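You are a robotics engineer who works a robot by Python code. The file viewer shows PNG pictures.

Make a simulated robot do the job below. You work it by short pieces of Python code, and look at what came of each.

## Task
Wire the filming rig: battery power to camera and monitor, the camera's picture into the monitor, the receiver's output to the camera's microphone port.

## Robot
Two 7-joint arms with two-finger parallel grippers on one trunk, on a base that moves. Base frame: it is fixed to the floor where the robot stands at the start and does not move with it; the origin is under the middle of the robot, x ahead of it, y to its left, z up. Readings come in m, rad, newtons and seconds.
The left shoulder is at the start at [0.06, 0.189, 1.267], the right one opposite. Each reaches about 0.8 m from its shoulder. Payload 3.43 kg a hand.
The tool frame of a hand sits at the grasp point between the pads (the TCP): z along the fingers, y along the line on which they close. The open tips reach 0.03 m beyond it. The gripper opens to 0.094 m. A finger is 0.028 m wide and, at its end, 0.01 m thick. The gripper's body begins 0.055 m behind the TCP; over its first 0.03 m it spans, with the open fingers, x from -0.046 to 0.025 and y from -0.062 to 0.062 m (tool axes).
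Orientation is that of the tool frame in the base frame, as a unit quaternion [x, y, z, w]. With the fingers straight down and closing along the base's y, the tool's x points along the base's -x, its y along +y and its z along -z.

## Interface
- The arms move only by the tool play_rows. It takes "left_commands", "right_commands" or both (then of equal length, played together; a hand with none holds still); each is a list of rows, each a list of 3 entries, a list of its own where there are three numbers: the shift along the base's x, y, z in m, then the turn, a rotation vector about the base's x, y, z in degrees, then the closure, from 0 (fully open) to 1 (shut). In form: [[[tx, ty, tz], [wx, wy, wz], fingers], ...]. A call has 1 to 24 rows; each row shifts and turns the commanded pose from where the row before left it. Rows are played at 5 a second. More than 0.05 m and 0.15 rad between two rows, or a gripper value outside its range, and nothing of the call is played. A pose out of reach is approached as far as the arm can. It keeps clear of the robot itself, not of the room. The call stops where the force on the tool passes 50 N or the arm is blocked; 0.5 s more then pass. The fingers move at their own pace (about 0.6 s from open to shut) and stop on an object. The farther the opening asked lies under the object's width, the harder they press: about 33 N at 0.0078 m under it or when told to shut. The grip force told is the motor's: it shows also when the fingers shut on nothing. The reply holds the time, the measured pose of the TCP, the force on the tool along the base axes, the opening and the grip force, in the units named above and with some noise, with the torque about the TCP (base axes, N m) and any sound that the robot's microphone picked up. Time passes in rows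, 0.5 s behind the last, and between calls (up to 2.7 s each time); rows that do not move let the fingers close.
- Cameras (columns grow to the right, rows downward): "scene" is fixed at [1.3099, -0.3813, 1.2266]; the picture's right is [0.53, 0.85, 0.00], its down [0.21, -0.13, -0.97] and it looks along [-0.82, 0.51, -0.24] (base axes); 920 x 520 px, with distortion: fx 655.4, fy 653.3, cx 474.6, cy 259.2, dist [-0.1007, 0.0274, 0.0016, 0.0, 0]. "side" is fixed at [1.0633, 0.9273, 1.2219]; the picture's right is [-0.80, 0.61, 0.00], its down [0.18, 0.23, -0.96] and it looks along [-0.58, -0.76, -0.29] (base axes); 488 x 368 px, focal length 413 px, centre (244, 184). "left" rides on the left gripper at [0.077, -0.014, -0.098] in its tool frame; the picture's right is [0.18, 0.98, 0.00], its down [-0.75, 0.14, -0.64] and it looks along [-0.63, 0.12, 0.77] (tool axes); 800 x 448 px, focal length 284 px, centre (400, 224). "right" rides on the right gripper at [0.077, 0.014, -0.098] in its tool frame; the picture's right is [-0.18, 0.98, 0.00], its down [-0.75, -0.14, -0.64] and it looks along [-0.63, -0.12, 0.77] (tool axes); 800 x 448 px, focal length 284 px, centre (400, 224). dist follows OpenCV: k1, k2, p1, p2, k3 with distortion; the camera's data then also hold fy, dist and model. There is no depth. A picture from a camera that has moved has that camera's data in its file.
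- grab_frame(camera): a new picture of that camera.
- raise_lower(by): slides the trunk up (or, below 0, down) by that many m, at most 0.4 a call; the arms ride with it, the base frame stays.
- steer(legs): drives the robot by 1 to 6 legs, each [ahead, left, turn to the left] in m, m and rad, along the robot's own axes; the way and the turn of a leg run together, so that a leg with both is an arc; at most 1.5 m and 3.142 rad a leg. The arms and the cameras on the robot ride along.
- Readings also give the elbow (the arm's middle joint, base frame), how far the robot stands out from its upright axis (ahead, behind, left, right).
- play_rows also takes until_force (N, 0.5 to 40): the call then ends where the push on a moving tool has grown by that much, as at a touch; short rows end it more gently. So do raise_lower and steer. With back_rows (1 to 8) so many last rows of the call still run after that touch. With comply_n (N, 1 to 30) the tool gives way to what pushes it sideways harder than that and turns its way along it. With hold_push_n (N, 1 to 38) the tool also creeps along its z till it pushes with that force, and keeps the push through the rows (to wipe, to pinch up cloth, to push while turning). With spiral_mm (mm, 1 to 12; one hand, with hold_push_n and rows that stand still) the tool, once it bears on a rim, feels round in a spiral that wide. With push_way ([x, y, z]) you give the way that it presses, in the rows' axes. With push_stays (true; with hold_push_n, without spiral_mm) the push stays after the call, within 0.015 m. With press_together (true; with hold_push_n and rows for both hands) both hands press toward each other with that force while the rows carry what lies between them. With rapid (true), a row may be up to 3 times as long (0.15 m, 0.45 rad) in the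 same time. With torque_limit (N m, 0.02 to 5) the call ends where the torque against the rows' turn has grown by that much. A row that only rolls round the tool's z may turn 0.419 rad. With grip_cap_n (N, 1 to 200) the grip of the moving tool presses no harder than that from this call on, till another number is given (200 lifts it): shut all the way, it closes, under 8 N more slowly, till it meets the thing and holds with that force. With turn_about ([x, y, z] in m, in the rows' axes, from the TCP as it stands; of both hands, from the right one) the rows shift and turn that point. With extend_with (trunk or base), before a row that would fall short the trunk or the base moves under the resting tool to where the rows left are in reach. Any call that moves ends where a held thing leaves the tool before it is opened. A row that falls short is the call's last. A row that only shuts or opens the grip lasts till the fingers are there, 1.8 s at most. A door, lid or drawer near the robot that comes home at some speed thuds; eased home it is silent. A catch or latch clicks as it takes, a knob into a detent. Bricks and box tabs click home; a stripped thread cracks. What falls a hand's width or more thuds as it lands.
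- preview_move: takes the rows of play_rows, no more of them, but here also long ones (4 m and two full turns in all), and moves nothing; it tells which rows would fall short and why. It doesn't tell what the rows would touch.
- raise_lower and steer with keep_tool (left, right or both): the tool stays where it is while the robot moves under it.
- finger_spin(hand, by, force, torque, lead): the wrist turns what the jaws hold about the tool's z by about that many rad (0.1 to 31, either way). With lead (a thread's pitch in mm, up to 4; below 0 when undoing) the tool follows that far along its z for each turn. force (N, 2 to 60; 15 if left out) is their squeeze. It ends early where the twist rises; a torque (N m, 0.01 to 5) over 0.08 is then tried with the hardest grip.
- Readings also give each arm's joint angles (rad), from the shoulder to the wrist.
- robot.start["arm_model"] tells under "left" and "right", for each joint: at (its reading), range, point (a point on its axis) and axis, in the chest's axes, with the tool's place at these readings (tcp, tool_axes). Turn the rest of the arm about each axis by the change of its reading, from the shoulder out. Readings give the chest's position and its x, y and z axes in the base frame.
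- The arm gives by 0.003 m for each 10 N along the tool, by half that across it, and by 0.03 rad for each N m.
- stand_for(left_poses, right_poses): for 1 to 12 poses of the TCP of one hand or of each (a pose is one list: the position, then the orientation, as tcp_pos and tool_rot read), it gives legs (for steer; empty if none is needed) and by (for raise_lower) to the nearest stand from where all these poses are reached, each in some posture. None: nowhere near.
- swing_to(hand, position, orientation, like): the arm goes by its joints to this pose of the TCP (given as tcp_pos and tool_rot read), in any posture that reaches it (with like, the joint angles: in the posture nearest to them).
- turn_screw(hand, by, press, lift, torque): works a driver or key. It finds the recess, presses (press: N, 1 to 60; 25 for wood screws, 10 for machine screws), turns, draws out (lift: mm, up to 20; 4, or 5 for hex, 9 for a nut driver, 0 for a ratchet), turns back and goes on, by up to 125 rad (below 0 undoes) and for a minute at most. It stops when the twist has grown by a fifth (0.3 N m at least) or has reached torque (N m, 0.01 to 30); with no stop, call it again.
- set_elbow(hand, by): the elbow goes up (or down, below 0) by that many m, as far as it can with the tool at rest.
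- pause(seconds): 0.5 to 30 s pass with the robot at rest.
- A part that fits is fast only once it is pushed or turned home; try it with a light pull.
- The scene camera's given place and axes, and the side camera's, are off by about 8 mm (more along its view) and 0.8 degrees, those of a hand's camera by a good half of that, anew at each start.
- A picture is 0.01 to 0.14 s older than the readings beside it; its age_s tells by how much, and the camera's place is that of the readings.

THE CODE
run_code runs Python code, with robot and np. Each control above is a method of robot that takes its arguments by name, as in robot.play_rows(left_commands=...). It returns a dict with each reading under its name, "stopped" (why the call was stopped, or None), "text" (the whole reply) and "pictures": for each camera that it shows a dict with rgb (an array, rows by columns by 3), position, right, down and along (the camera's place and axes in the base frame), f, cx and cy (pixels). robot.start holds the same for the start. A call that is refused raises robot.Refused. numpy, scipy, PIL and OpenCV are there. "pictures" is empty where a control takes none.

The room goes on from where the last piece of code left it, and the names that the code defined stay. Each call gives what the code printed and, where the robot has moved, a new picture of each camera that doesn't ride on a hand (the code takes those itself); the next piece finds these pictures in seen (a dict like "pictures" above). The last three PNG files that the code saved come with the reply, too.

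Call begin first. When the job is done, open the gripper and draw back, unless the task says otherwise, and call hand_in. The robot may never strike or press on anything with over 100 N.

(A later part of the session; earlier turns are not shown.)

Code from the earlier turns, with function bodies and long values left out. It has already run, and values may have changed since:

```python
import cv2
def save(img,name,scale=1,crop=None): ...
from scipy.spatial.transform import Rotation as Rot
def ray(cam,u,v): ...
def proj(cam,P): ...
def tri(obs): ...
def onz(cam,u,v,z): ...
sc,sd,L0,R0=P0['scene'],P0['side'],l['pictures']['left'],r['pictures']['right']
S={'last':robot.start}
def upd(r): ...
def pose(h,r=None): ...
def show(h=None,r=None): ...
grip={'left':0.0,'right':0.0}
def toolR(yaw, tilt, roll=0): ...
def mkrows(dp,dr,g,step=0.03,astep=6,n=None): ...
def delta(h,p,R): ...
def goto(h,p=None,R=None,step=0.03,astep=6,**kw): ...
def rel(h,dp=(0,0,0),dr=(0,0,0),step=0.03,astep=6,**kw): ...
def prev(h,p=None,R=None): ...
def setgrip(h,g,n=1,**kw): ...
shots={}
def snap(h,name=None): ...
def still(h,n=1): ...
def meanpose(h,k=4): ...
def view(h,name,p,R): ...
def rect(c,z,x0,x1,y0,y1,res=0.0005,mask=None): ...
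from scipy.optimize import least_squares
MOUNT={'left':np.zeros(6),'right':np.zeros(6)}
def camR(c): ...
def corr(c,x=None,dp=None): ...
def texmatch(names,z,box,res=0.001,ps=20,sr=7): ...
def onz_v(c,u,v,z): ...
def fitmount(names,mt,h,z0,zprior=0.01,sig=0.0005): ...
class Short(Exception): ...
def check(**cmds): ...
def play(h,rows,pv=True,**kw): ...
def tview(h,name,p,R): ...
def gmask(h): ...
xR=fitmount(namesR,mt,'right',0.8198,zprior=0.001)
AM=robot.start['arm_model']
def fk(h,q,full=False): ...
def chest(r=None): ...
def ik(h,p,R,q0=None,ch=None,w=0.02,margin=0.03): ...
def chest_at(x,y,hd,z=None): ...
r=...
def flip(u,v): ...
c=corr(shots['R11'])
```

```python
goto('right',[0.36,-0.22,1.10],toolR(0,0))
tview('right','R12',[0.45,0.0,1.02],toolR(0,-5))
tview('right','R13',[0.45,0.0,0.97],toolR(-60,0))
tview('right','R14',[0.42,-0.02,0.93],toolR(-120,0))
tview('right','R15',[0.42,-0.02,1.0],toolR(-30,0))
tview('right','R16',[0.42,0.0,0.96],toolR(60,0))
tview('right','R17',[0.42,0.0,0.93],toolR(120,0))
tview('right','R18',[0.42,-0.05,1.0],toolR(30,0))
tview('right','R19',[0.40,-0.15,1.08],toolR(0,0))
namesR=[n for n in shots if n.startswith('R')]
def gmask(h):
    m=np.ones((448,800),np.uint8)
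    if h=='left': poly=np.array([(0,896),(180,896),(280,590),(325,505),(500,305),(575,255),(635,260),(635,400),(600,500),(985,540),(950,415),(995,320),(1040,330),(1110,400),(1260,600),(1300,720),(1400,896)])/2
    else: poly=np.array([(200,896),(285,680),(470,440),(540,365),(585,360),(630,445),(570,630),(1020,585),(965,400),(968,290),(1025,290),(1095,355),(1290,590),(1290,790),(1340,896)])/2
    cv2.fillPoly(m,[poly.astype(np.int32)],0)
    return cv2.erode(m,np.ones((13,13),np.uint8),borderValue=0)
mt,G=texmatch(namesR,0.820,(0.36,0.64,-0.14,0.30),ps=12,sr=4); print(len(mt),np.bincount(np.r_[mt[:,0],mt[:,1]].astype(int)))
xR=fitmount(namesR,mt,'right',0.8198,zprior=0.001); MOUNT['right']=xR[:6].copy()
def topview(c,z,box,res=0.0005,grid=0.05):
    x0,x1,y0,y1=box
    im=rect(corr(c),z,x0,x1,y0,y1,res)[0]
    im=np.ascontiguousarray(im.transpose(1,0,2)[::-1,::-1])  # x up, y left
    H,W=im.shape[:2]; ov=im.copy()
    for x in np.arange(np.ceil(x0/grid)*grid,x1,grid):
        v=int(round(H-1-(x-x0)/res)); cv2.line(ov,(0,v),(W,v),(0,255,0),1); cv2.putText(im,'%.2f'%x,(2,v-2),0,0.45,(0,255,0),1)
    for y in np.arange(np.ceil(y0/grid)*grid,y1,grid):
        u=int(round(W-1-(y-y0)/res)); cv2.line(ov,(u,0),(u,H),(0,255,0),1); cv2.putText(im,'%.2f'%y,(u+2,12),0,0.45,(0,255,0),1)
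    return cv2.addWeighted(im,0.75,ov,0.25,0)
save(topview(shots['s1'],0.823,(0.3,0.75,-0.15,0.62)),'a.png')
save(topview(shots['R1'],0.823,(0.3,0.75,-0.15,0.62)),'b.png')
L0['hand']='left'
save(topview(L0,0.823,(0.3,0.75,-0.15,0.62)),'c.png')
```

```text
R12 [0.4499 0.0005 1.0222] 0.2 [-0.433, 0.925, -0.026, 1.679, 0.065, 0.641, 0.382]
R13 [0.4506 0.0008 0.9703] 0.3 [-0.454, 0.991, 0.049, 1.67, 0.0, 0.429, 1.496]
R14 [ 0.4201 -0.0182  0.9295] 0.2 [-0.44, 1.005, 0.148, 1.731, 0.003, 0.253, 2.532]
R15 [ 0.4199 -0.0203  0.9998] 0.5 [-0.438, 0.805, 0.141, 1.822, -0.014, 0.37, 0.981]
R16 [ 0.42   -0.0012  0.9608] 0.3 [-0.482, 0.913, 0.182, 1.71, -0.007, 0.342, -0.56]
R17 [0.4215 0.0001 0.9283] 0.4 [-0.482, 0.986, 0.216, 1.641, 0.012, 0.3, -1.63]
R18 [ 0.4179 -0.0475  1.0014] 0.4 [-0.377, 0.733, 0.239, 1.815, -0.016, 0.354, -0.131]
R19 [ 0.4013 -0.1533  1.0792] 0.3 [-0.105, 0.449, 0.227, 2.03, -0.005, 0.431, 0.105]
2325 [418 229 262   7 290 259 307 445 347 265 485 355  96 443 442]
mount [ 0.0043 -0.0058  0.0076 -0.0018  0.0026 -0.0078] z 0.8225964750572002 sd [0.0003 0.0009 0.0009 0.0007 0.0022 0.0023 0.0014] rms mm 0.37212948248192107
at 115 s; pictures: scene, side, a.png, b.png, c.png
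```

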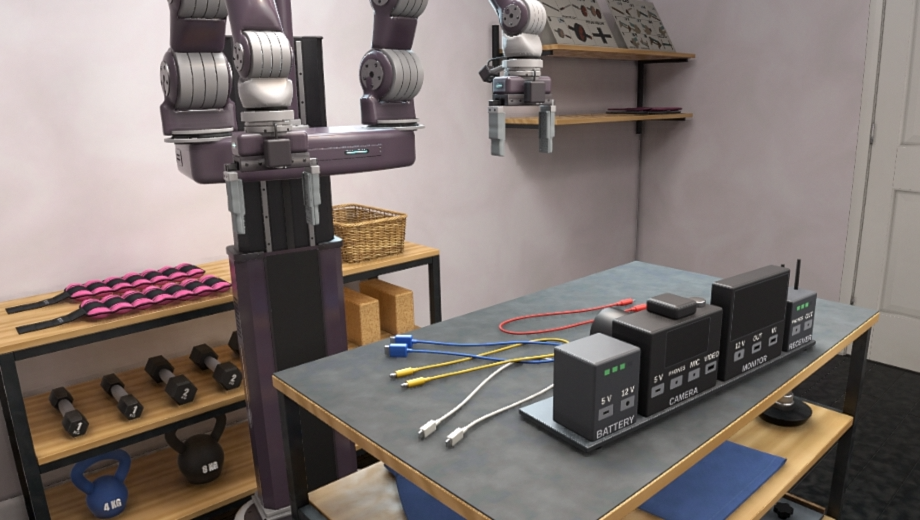

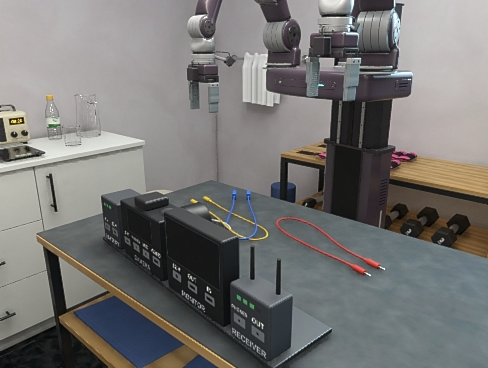

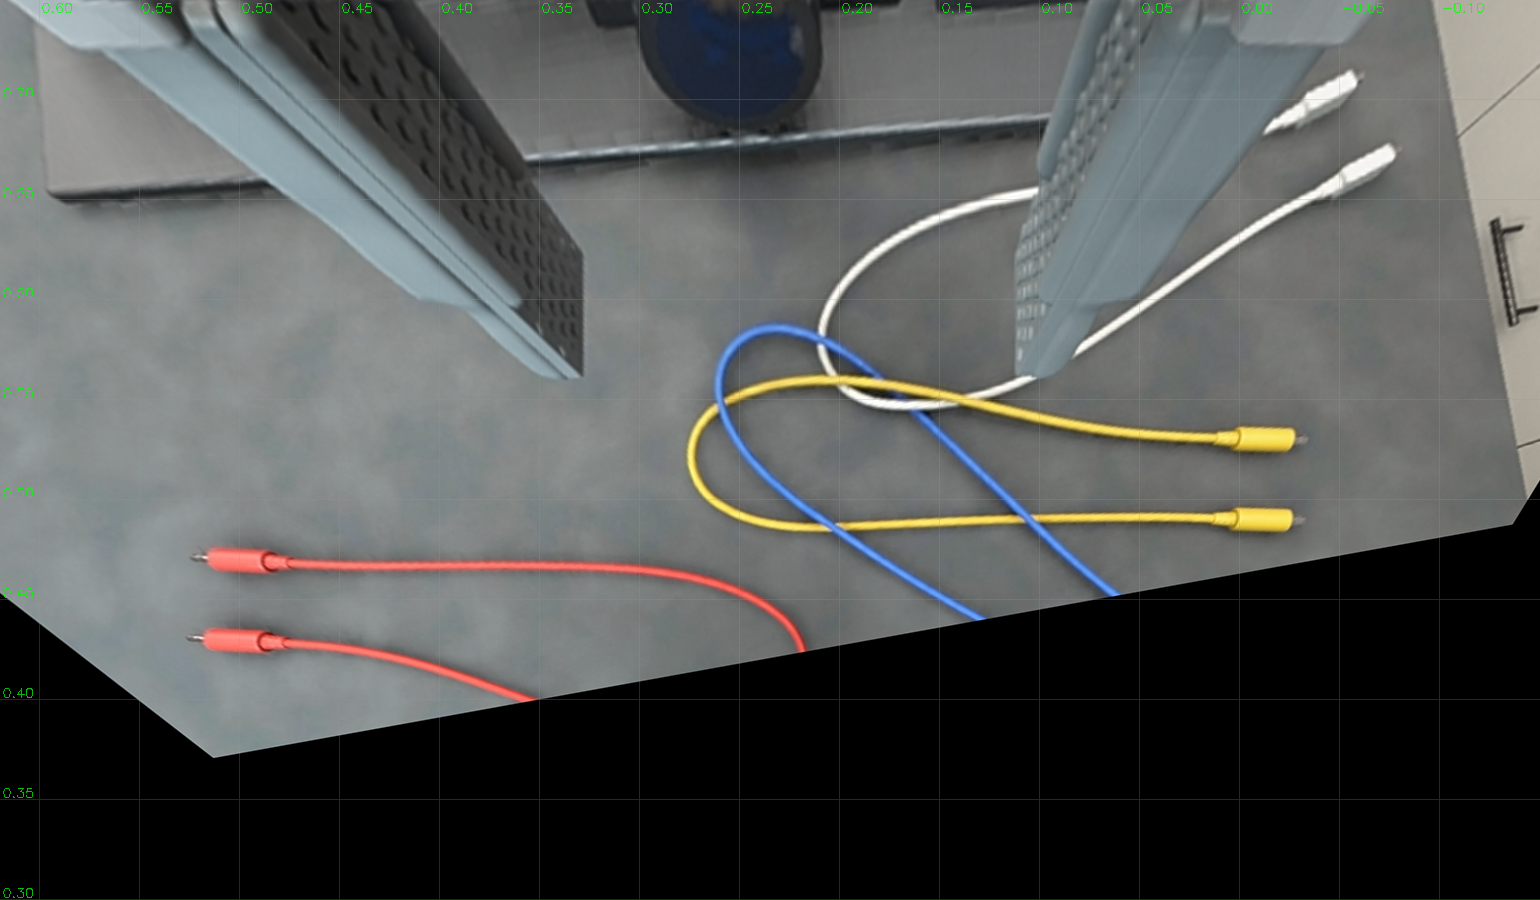

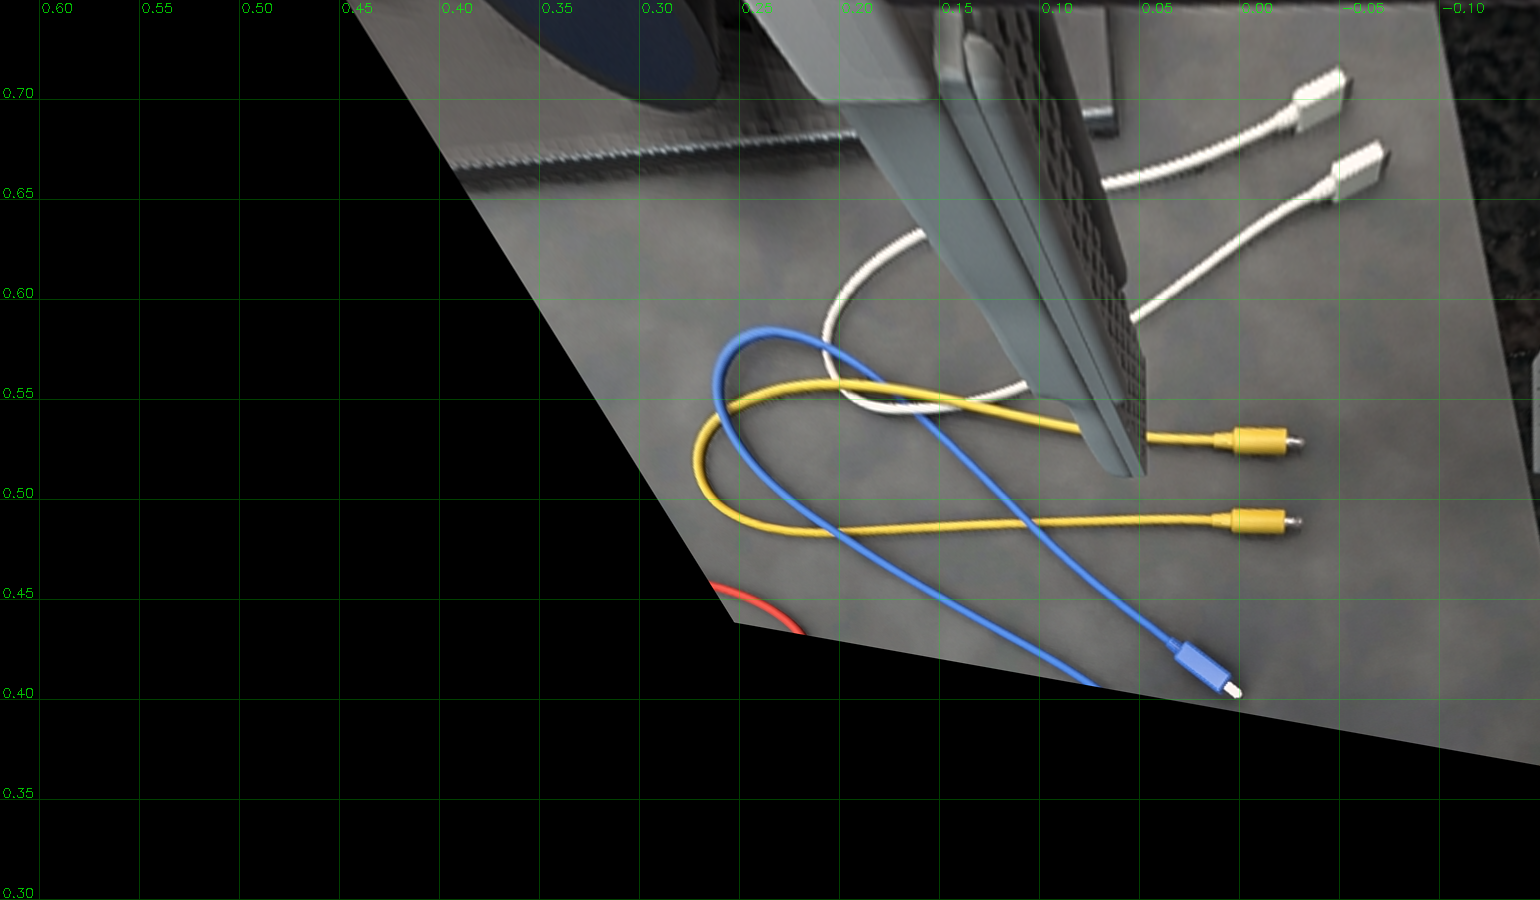

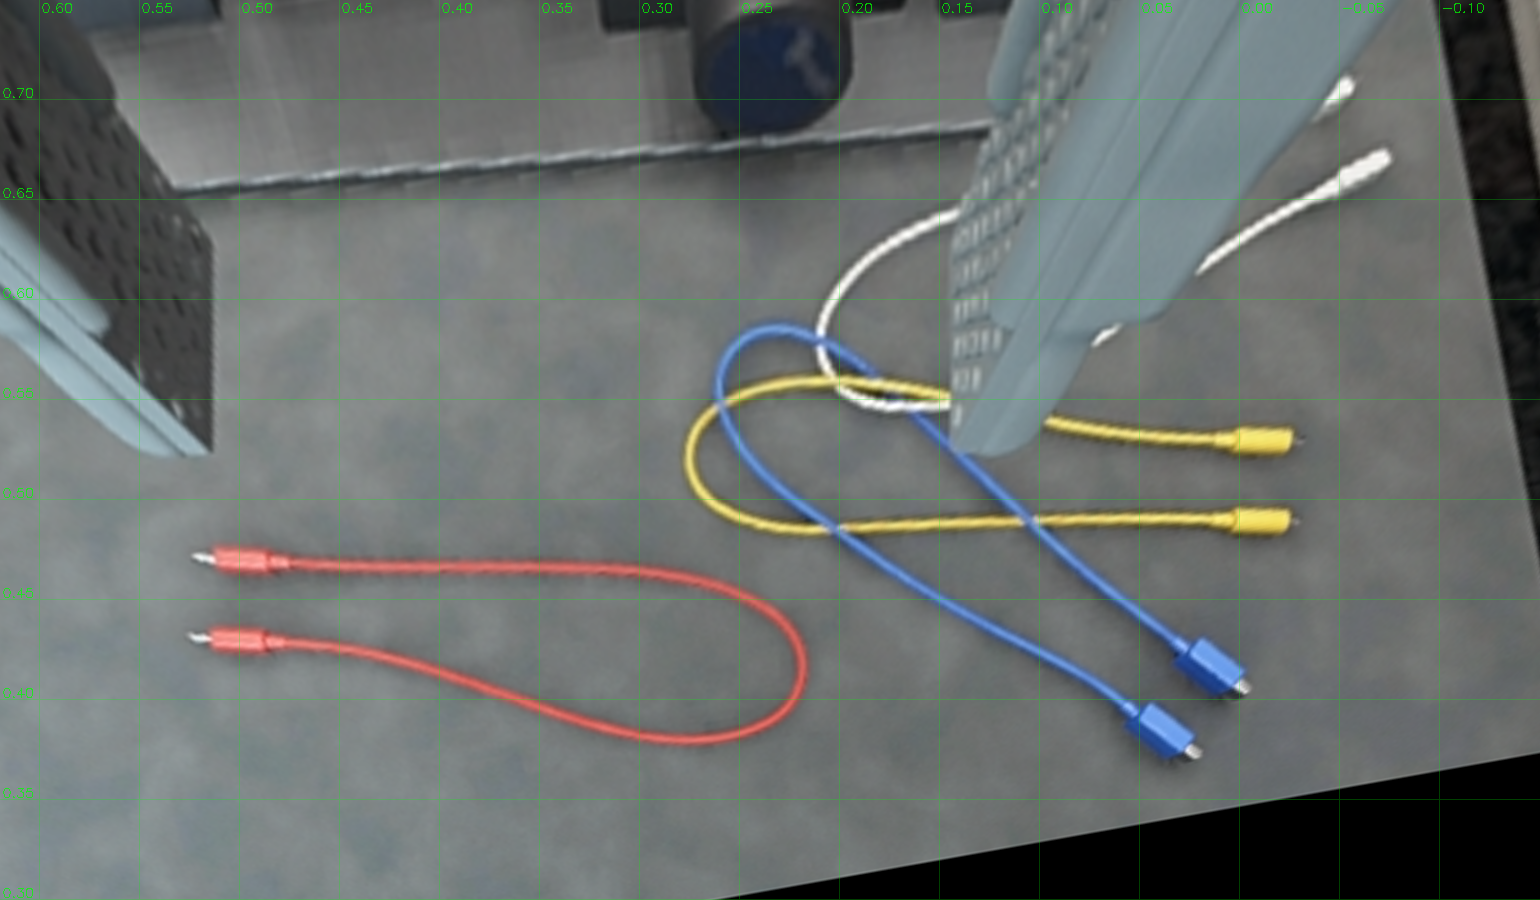

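```python
def gap2g(w): return float(np.clip(1-w/0.094,0,1))
goto('right',[0.36,-0.28,1.12],toolR(0,0))
grip['left']=gap2g(0.028)
goto('left',[0.38,0.10,1.0],toolR(53,0))
c=view('left','b1a',[0.381,0.044,0.91],toolR(53,0)); show('left')
save(c['rgb'],'a.png',2)
save(np.hstack([topview(shots[n],0.840,(0.35,0.45,-0.02,0.08),0.0002,0.01) for n in ['b1a','R4','R16']]),'b.png')
```

```text
b1a [0.3795 0.0475 0.9113] 0.4 [-0.412, 0.824, 0.515, 1.677, 0.051, 0.122, 1.288]
left p [0.3795 0.0475 0.9113] q [-0.447  0.895 -0.002 -0.003] F [-0.6, -0.9, -0.7] T [-0.01, 0.01, 0.04] gap 0.0277 gf 0.0 j [-0.412, 0.824, 0.515, 1.677, 0.051, 0.122, 1.288]
at 121 s; pictures: scene, side, a.png, b.png
```

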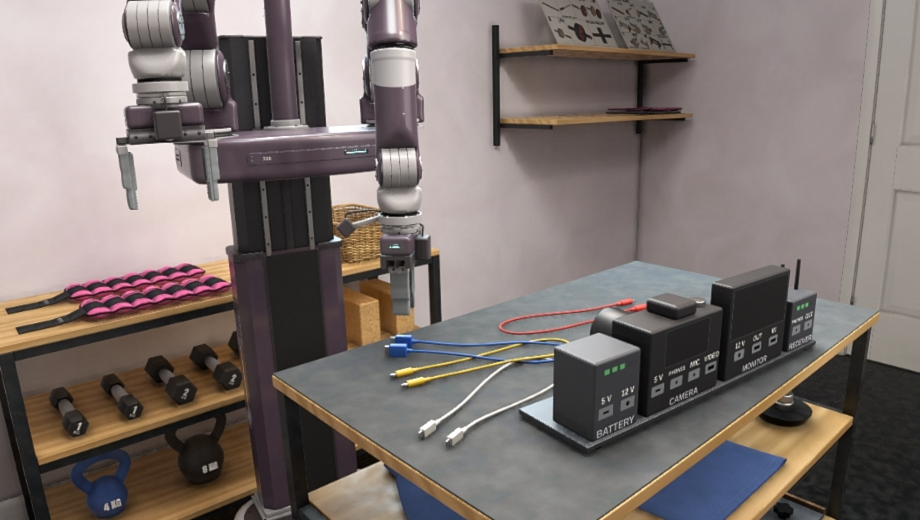

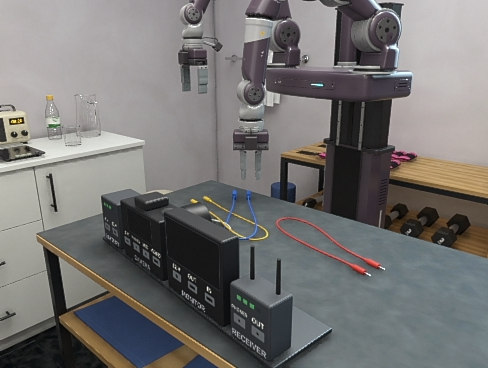

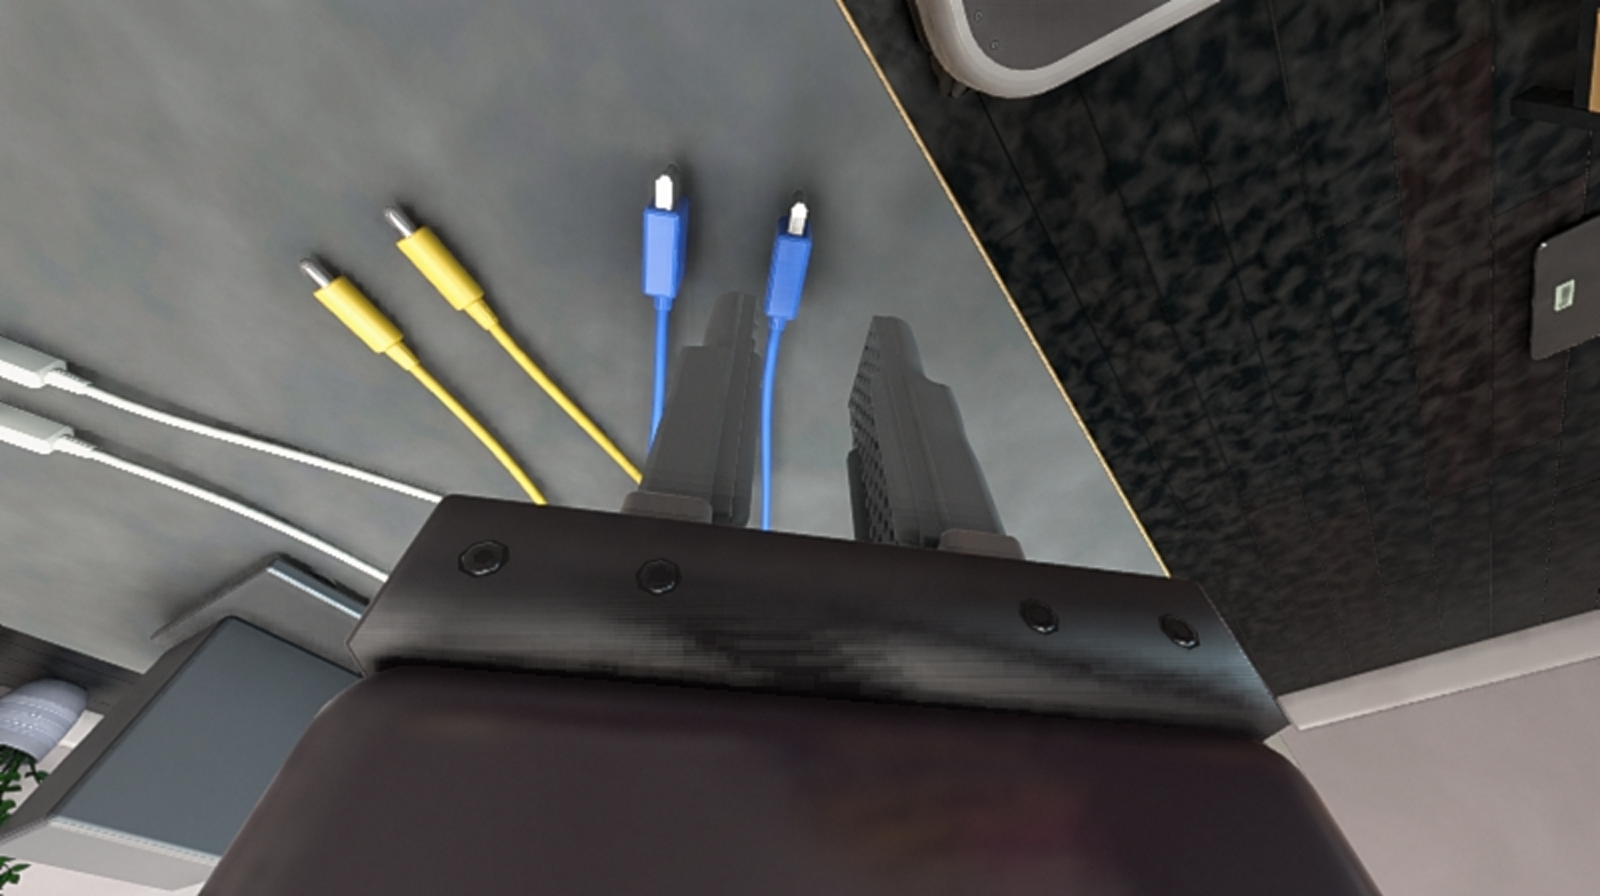

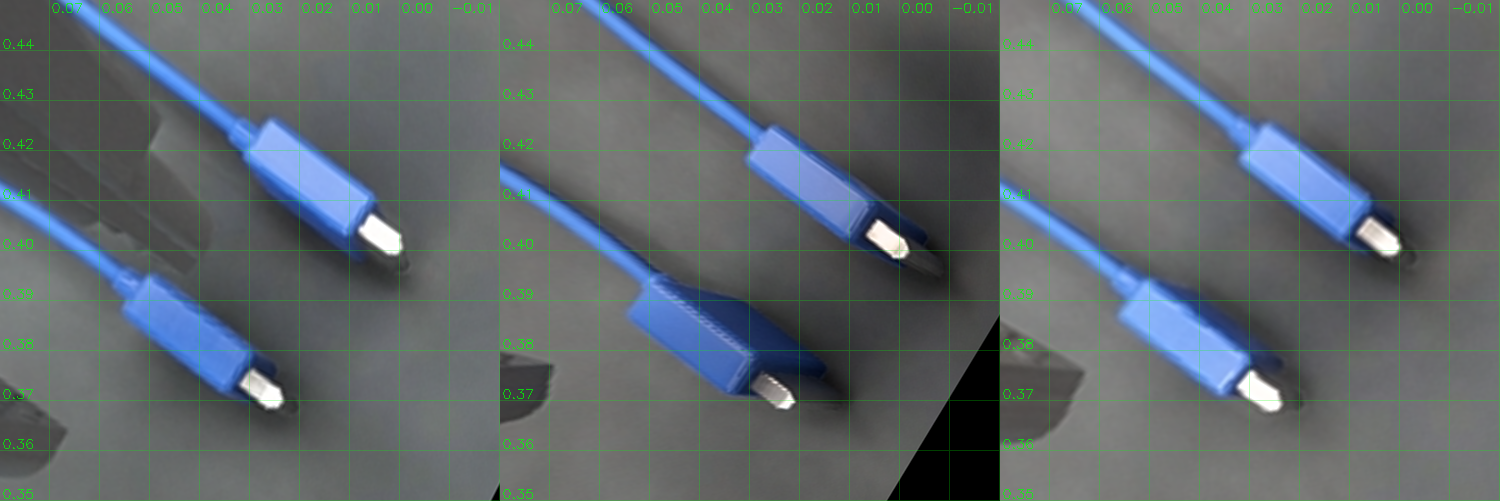

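```python
def gop(h,p=None,R=None,tol=0.0009,atol=0.35,it=3,**kw):
    r=goto(h,p,R,**kw)
    for i in range(it):
        if r['stopped']: return r
        dp,dr=delta(h,p,R)
        if np.linalg.norm(dp)<tol and np.linalg.norm(dr)<atol: break
        r=goto(h,p,R)
    return r
def F(h): return np.array(S['last'][h+'_force'],float)
def Fmean(h,t=1.0):
    upd(robot.pause(seconds=t)); return F(h)
gop('left',[0.35,0.15,0.90],toolR(53,0))
gop('left',[0.35,0.15,0.857],toolR(53,0)); show('left'); print(Fmean('left'))
r=rel('left',[0,0,-0.012],step=0.0006,until_force=3); print(r['text'][:600]); print(Fmean('left')); show('left')
shots['touchL']=snap('left')
rel('left',[0,0,0.04]); show('left')
```

```text
left p [0.3508 0.1497 0.8591] q [-0.446  0.895  0.001  0.001] F [-0.3, 0.0, -1.2] T [0.02, 0.02, -0.03] gap 0.0277 gf 0.1 j [-0.134, 0.958, 0.578, 1.728, 0.016, -0.122, 1.042]
[-0.5  0.3  0.3]
STOPPED: stopped in row 16 (left hand): the force on the tool changed by as much as was asked; the commanded pose now lies on the row's line, as far along as the tool got
time_s: 131.3
left_tcp_pos: [0.3504, 0.1511, 0.8507]
left_tool_rot: [-0.446, 0.895, 0.001, 0.001]
left_force: [-0.5, -0.6, 0.2]
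left_ft_torque: [0.03, -0.02, 0.01]
left_finger_gap: 0.0277
left_grip_force: 0.0
left_joint angles: [-0.133, 0.981, 0.581, 1.709, 0.014, -0.129, 1.044]
left_elbow: [0.3468, 0.1529, 1.3299]
right_tcp_pos: [0.3576, -0.2801, 1.1221]
right_tool_rot: [0.002, 1.0, 0.003, 0.001]
right_force: [-0.7, 0.9, 0.4]
right_ft_torque: [0.01, 0.02, 0.01]
right_finger_gap: 0.0939
right_grip_force: 0.1
right_joint angles: [0.302, 0.274, 0.227, 2.145, 0.012, 0.496, -0.309]
right_elbow: [0
[-0.4 -0.4  0. ]
left p [0.3504 0.1511 0.8508] q [-0.446  0.895  0.001  0.001] F [-0.4, -0.4, 0.0] T [0.04, -0.01, 0.0] gap 0.0277 gf 0.0 j [-0.133, 0.981, 0.581, 1.709, 0.016, -0.129, 1.042]
left p [0.3488 0.1513 0.8887] q [-0.446  0.895  0.001  0.001] F [-0.1, 0.0, -0.9] T [-0.06, -0.02, -0.01] gap 0.0277 gf 0.0 j [-0.133, 0.827, 0.572, 1.829, 0.021, -0.089, 1.035]
at 133 s; pictures: scene, side
```

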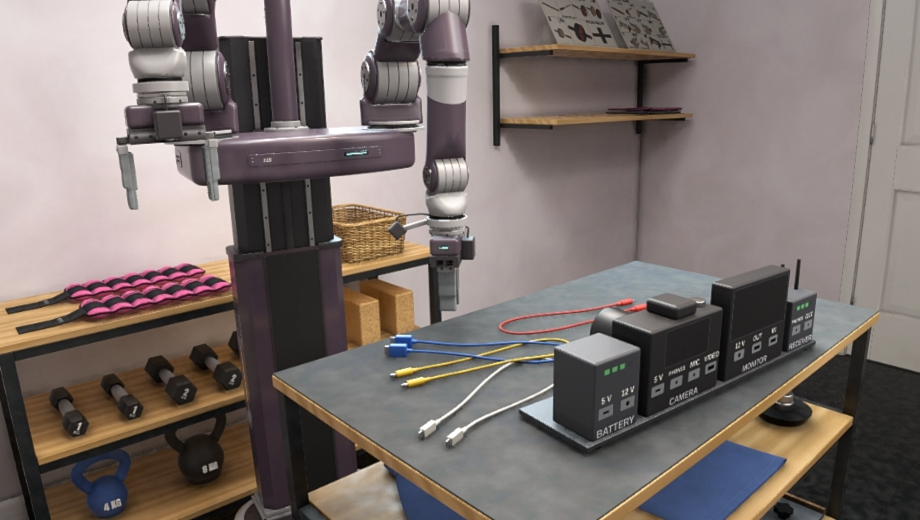

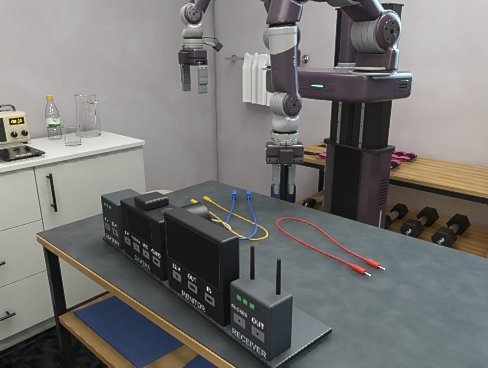

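```python
def fkpos(h,r=None):
    r=r or S['last']; cp,cR=chest(r);P,RR=fk(h,r[h+'_joint angles']);return cp+cR@P
def relcam(c0,c1,z=0.82):
    # shift of camera c1 against c0 (translation only), from table texture
    a=corr(c0); g0=cv2.cvtColor(c0['rgb'],cv2.COLOR_RGB2GRAY); g1=cv2.cvtColor(c1['rgb'],cv2.COLOR_RGB2GRAY)
    hp=lambda g:np.clip((cv2.GaussianBlur(g.astype('f4'),(0,0),1.5)-cv2.GaussianBlur(g.astype('f4'),(0,0),12))*12+128,0,255).astype('u1')
    m=cv2.erode(gmask(c0['hand']),np.ones((45,45),'u1'),borderValue=0)
    U,V=np.meshgrid(np.arange(30,770,15.),np.arange(25,260,15.)); U=U.ravel();V=V.ravel()
    P=onz_v(a,U,V,z); uu=P[:,0]*.9816+P[:,1]*.1908
    k=(m[V.astype(int),U.astype(int)]>0)&(uu>0.355)&(np.linalg.norm(P-a['position'],axis=1)<0.35)
    p0=np.stack([U[k],V[k]],1).astype('f4'); P=P[k]
    p1,st,_=cv2.calcOpticalFlowPyrLK(hp(g0),hp(g1),p0,None,winSize=(35,35),maxLevel=2)
    ok=st.ravel()>0
    def f(x):
        b=dict(a); b['position']=a['position']+x[:3]; R=Rot.from_rotvec(x[3:]).as_matrix()
        for kk in ['right','down','along']: b[kk]=R@a[kk]
        return (proj(b,P[ok])-p1[ok]).ravel()
    s=least_squares(f,np.zeros(6),loss='soft_l1',f_scale=0.3,x_scale=1e-3)
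    tcp=pose(c0['hand'],c0['state'])[0]
    return s.x[:3]+np.cross(s.x[3:],tcp-a['position']),s.x[3:]
c0=snap('left'); p0=pose('left')[0]; f0=fkpos('left'); cum=np.zeros(3)
for d in [(0,0,0),(1,0,0),(1,0,0),(1,0,0),(-1,0,0),(-1,0,0),(-1,0,0),(0,1,0),(0,1,0),(0,-1,0),(0,-1,0),(0,0,1),(0,0,1),(0,0,-1),(0,0,-1),(0,0,-1),(0,0,-1),(0,0,0)]:
    rel('left',np.array(d)*0.001); cum+=d; c=snap('left'); t,w=relcam(c0,c)
    print(cum,'read',np.round((pose('left')[0]-p0)*1000,1),'fk',np.round((fkpos('left')-f0)*1000,1),'cam',np.round(t*1000,2),np.round(w*1000,1))
```

```text
[0. 0. 0.] read [ 0.2  0.1 -0.2] fk [-0.6  0.2 -0.7] cam [ 0.13 -0.12  0.03] [0.5 2.2 0.7]
[1. 0. 0.] read [ 1.8 -1.3  1. ] fk [ 0.8  0.  -0.1] cam [ 0.65 -0.19  0.55] [-2.   3.5  1. ]
[2. 0. 0.] read [ 3.3 -1.1  0.2] fk [ 1.8  0.5 -0.8] cam [ 1.81  0.3  -0.05] [-6.4  3.3  1.7]
[3. 0. 0.] read [ 4.  -0.2  1.3] fk [ 3.  -0.3 -0.5] cam [ 2.42 -0.22  0.58] [-7.2  3.5  2.9]
[2. 0. 0.] read [ 3.3 -1.7  2. ] fk [ 2.3 -0.2  0.3] cam [ 1.43 -0.37  1.07] [-4.7  4.2  2. ]
[1. 0. 0.] read [ 3.3 -1.7  1.9] fk [ 2.3 -0.2  0.3] cam [ 1.45 -0.35  1.  ] [-4.9  4.4  2.4]
[0. 0. 0.] read [0.9 0.  1.2] fk [0.3 0.1 0.4] cam [0.33 0.12 0.36] [-3.6  0.2  0.4]
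[0. 1. 0.] read [1.1 1.  1.3] fk [0.1 1.3 0.4] cam [0.65 0.99 0.26] [-6.1  0.5  2.2]
[0. 2. 0.] read [0.8 1.  1.3] fk [-0.1  1.8 -0. ] cam [ 0.28  1.35 -1.14] [-4.6 -3.1  1.4]
[0. 1. 0.] read [ 1.2 -0.9  0.6] fk [ 0.7  0.6 -0.4] cam [ 0.38  0.22 -0.16] [-1.4  2.4  0.6]
[0. 0. 0.] read [ 0.8 -1.3  0.9] fk [-0.3  0.2 -0. ] cam [ 0.16 -0.16  0.23] [-0.5  2.1  1. ]
[0. 0. 1.] read [-0.6 -1.   2.9] fk [-0.6  0.2  1.4] cam [0.14 0.16 0.7 ] [-3.5 -0.1  1.5]
[0. 0. 2.] read [ 1.2 -1.5  2.8] fk [-0.6 -0.7  1.6] cam [ 0.09 -1.25  2.85] [-2.2  5.5  1.5]
[0. 0. 1.] read [ 0.6 -2.   3. ] fk [ 0.1 -0.2  0.8] cam [ 0.24 -0.75  1.8 ] [-1.7  4.2  1.1]
[0. 0. 0.] read [ 1.  -2.2  1.6] fk [ 0.8 -0.3 -0. ] cam [ 0.41 -0.46  0.38] [-0.2  2.1  0.2]
[ 0.  0. -1.] read [ 0.1 -1.6  1.3] fk [-0.5 -0.7 -1.2] cam [ 0.12 -1.42  0.93] [6.1 6.4 0.2]
[ 0.  0. -2.] read [ 0.9 -1.6 -0.5] fk [-0.3 -0.7 -2.3] cam [ 0.15 -1.32  0.18] [ 6.   7.3 -0.4]
[ 0.  0. -2.] read [ 0.9 -1.6 -0.5] fk [-0.3 -0.7 -2.3] cam [ 0.12 -1.3   0.32] [ 6.1  7.8 -0.9]
at 142 s; pictures: scene, side
```

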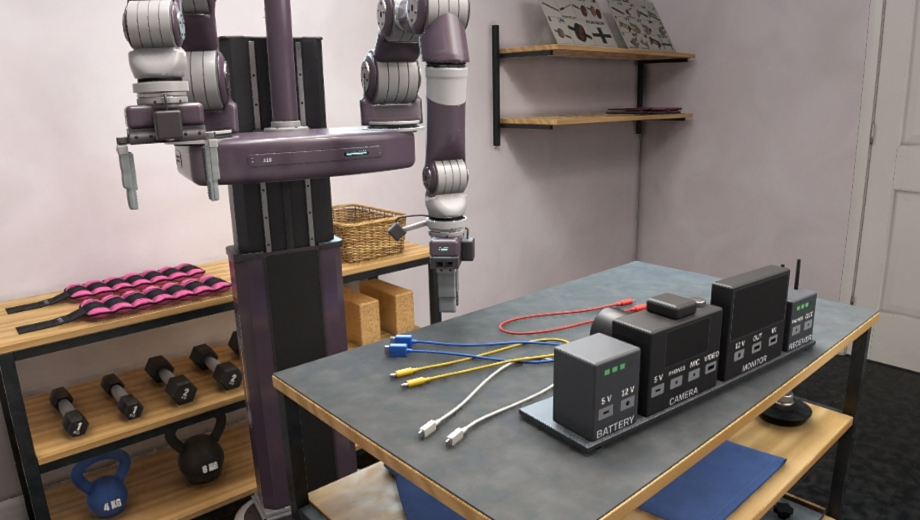

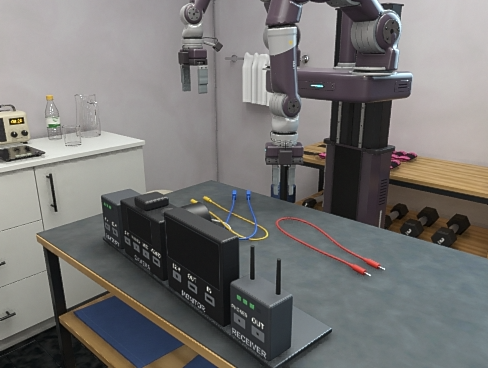

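```python
EST={h:list(pose(h))+[1] for h in ['left','right']}
def est_reset(hs=('left','right')):
    for h in hs: EST[h]=list(pose(h))+[1]
def est_upd(h,rows,r):
    if r['stopped']: est_reset([h]); return
    p,R,n=EST[h]
    for row in rows:
        p=p+np.array(row[0]); R=Rot.from_rotvec(row[1],degrees=True)*R
    pm,Rm=pose(h,r); moved=sum(np.linalg.norm(x[0])+np.linalg.norm(x[1])*0.003 for x in rows)
    if moved>0:
        g=max(1/(n+1),0.25)
        if np.linalg.norm(pm-p)>0.006: g=1;n=0
        p=p+g*(pm-p); R=Rot.from_rotvec(g*(Rm*R.inv()).as_rotvec())*R; n+=1
    EST[h]=[p,R,n]
def play(h,rows,pv=True,**kw):
    for i in range(0,len(rows),24):
        ch=rows[i:i+24]
        if pv and any(np.any(r_[0]) or np.any(r_[1]) for r_ in ch): check(**{h+'_commands':ch})
        r=upd(robot.play_rows(**{h+'_commands':ch},**kw))
        if any(k in kw for k in ['hold_push_n','comply_n','turn_about']): est_reset([h])
        else: est_upd(h,ch,r)
        if r['stopped']: break
    return r
def delta(h,p,R):
    p0,R0_=EST[h][:2]
    dp=np.zeros(3) if p is None else np.array(p,float)-p0
    dr=np.zeros(3) if R is None else (R*R0_.inv()).as_rotvec(degrees=True)
    return dp,dr
goto('left',[0.383,0.0425,0.895],toolR(53,0))
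goto('left',[0.383,0.0425,0.880],toolR(53,0))
r=goto('left',[0.383,0.0425,0.860],toolR(53,0),step=0.004,until_force=5); show('left')
c=snap('left'); save(c['rgb'],'a.png',4,(280,60,560,290))
```

```text
left p [0.3839 0.0419 0.8584] q [-0.446  0.895  0.     0.001] F [0.1, 0.2, -0.4] T [0.01, -0.02, 0.01] gap 0.0277 gf 0.1 j [-0.426, 0.976, 0.532, 1.536, -0.017, 0.096, 1.37]
at 145 s; pictures: scene, side, a.png
```

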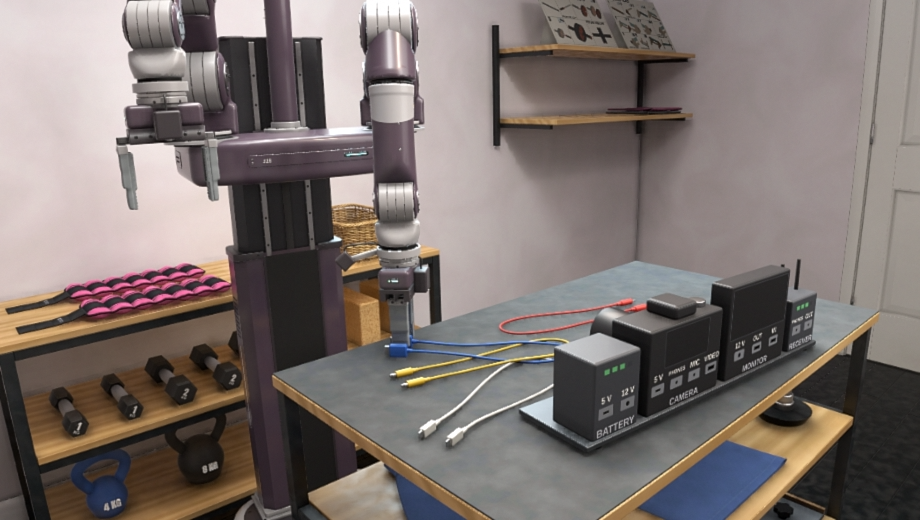

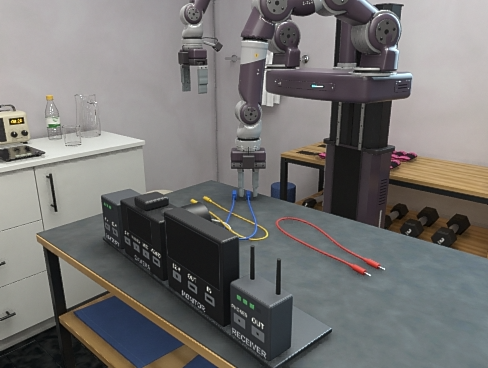

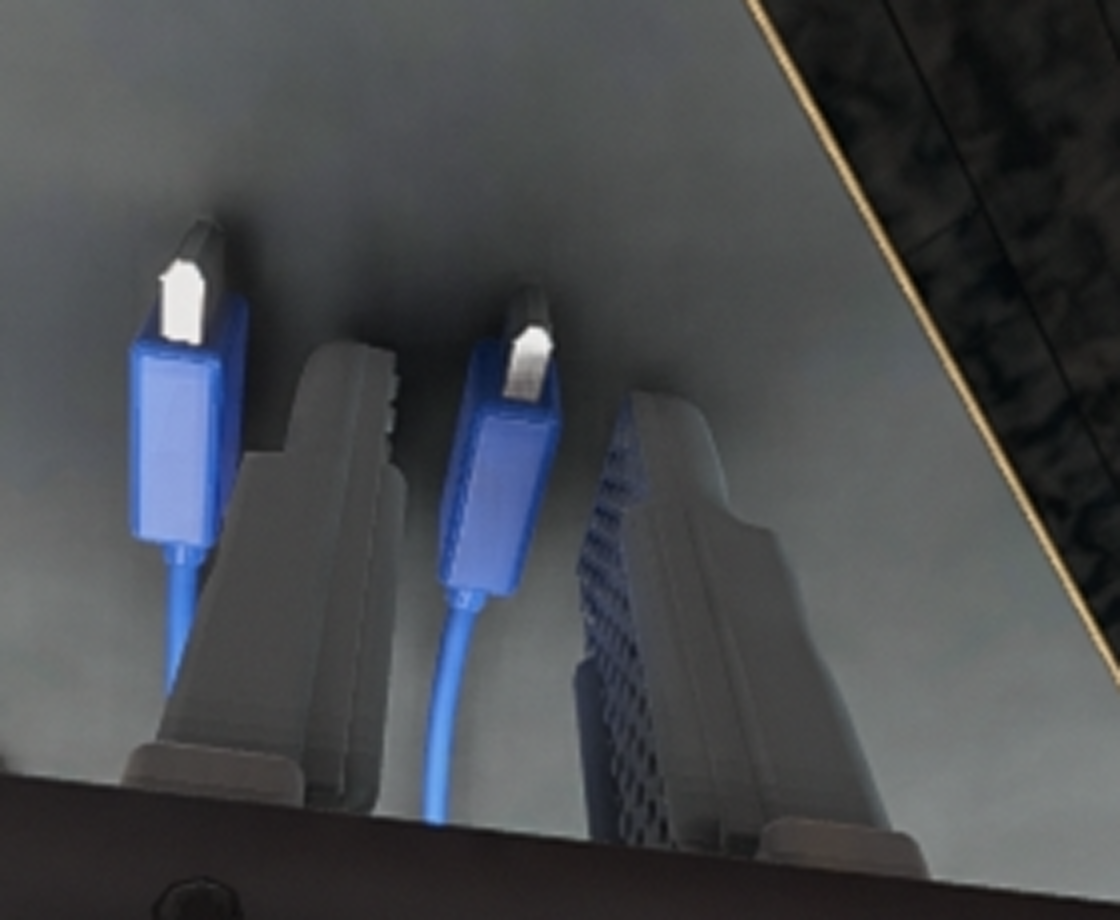

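```python
r=setgrip('left',1.0,grip_cap_n=20); show('left')
c=snap('left'); save(c['rgb'],'a.png',4,(280,60,560,290))
r=goto('left',[0.39,0.05,0.94],toolR(53,0),step=0.01); show('left')
c=snap('left'); save(c['rgb'],'b.png',2)
def sceneshot(name='s.png',crop=(340,200,860,490),k=3,cam='scene'):
    c=robot.grab_frame(camera=cam)['pictures'][cam]; save(c['rgb'],name,k,crop); return c
_=sceneshot()
```

```text
left p [0.384  0.0415 0.8588] q [-0.447  0.894  0.003  0.001] F [-0.4, 0.0, 2.1] T [0.05, -0.03, -0.01] gap 0.0101 gf 18.2 j [-0.428, 0.976, 0.531, 1.531, -0.033, 0.105, 1.386]
left p [0.3906 0.05   0.9395] q [-0.447  0.894  0.002  0.   ] F [0.2, 0.6, 0.0] T [0.01, 0.0, 0.01] gap 0.0101 gf 18.2 j [-0.398, 0.733, 0.504, 1.696, -0.012, 0.211, 1.335]
at 149 s; pictures: scene, side, a.png, b.png, s.png
```

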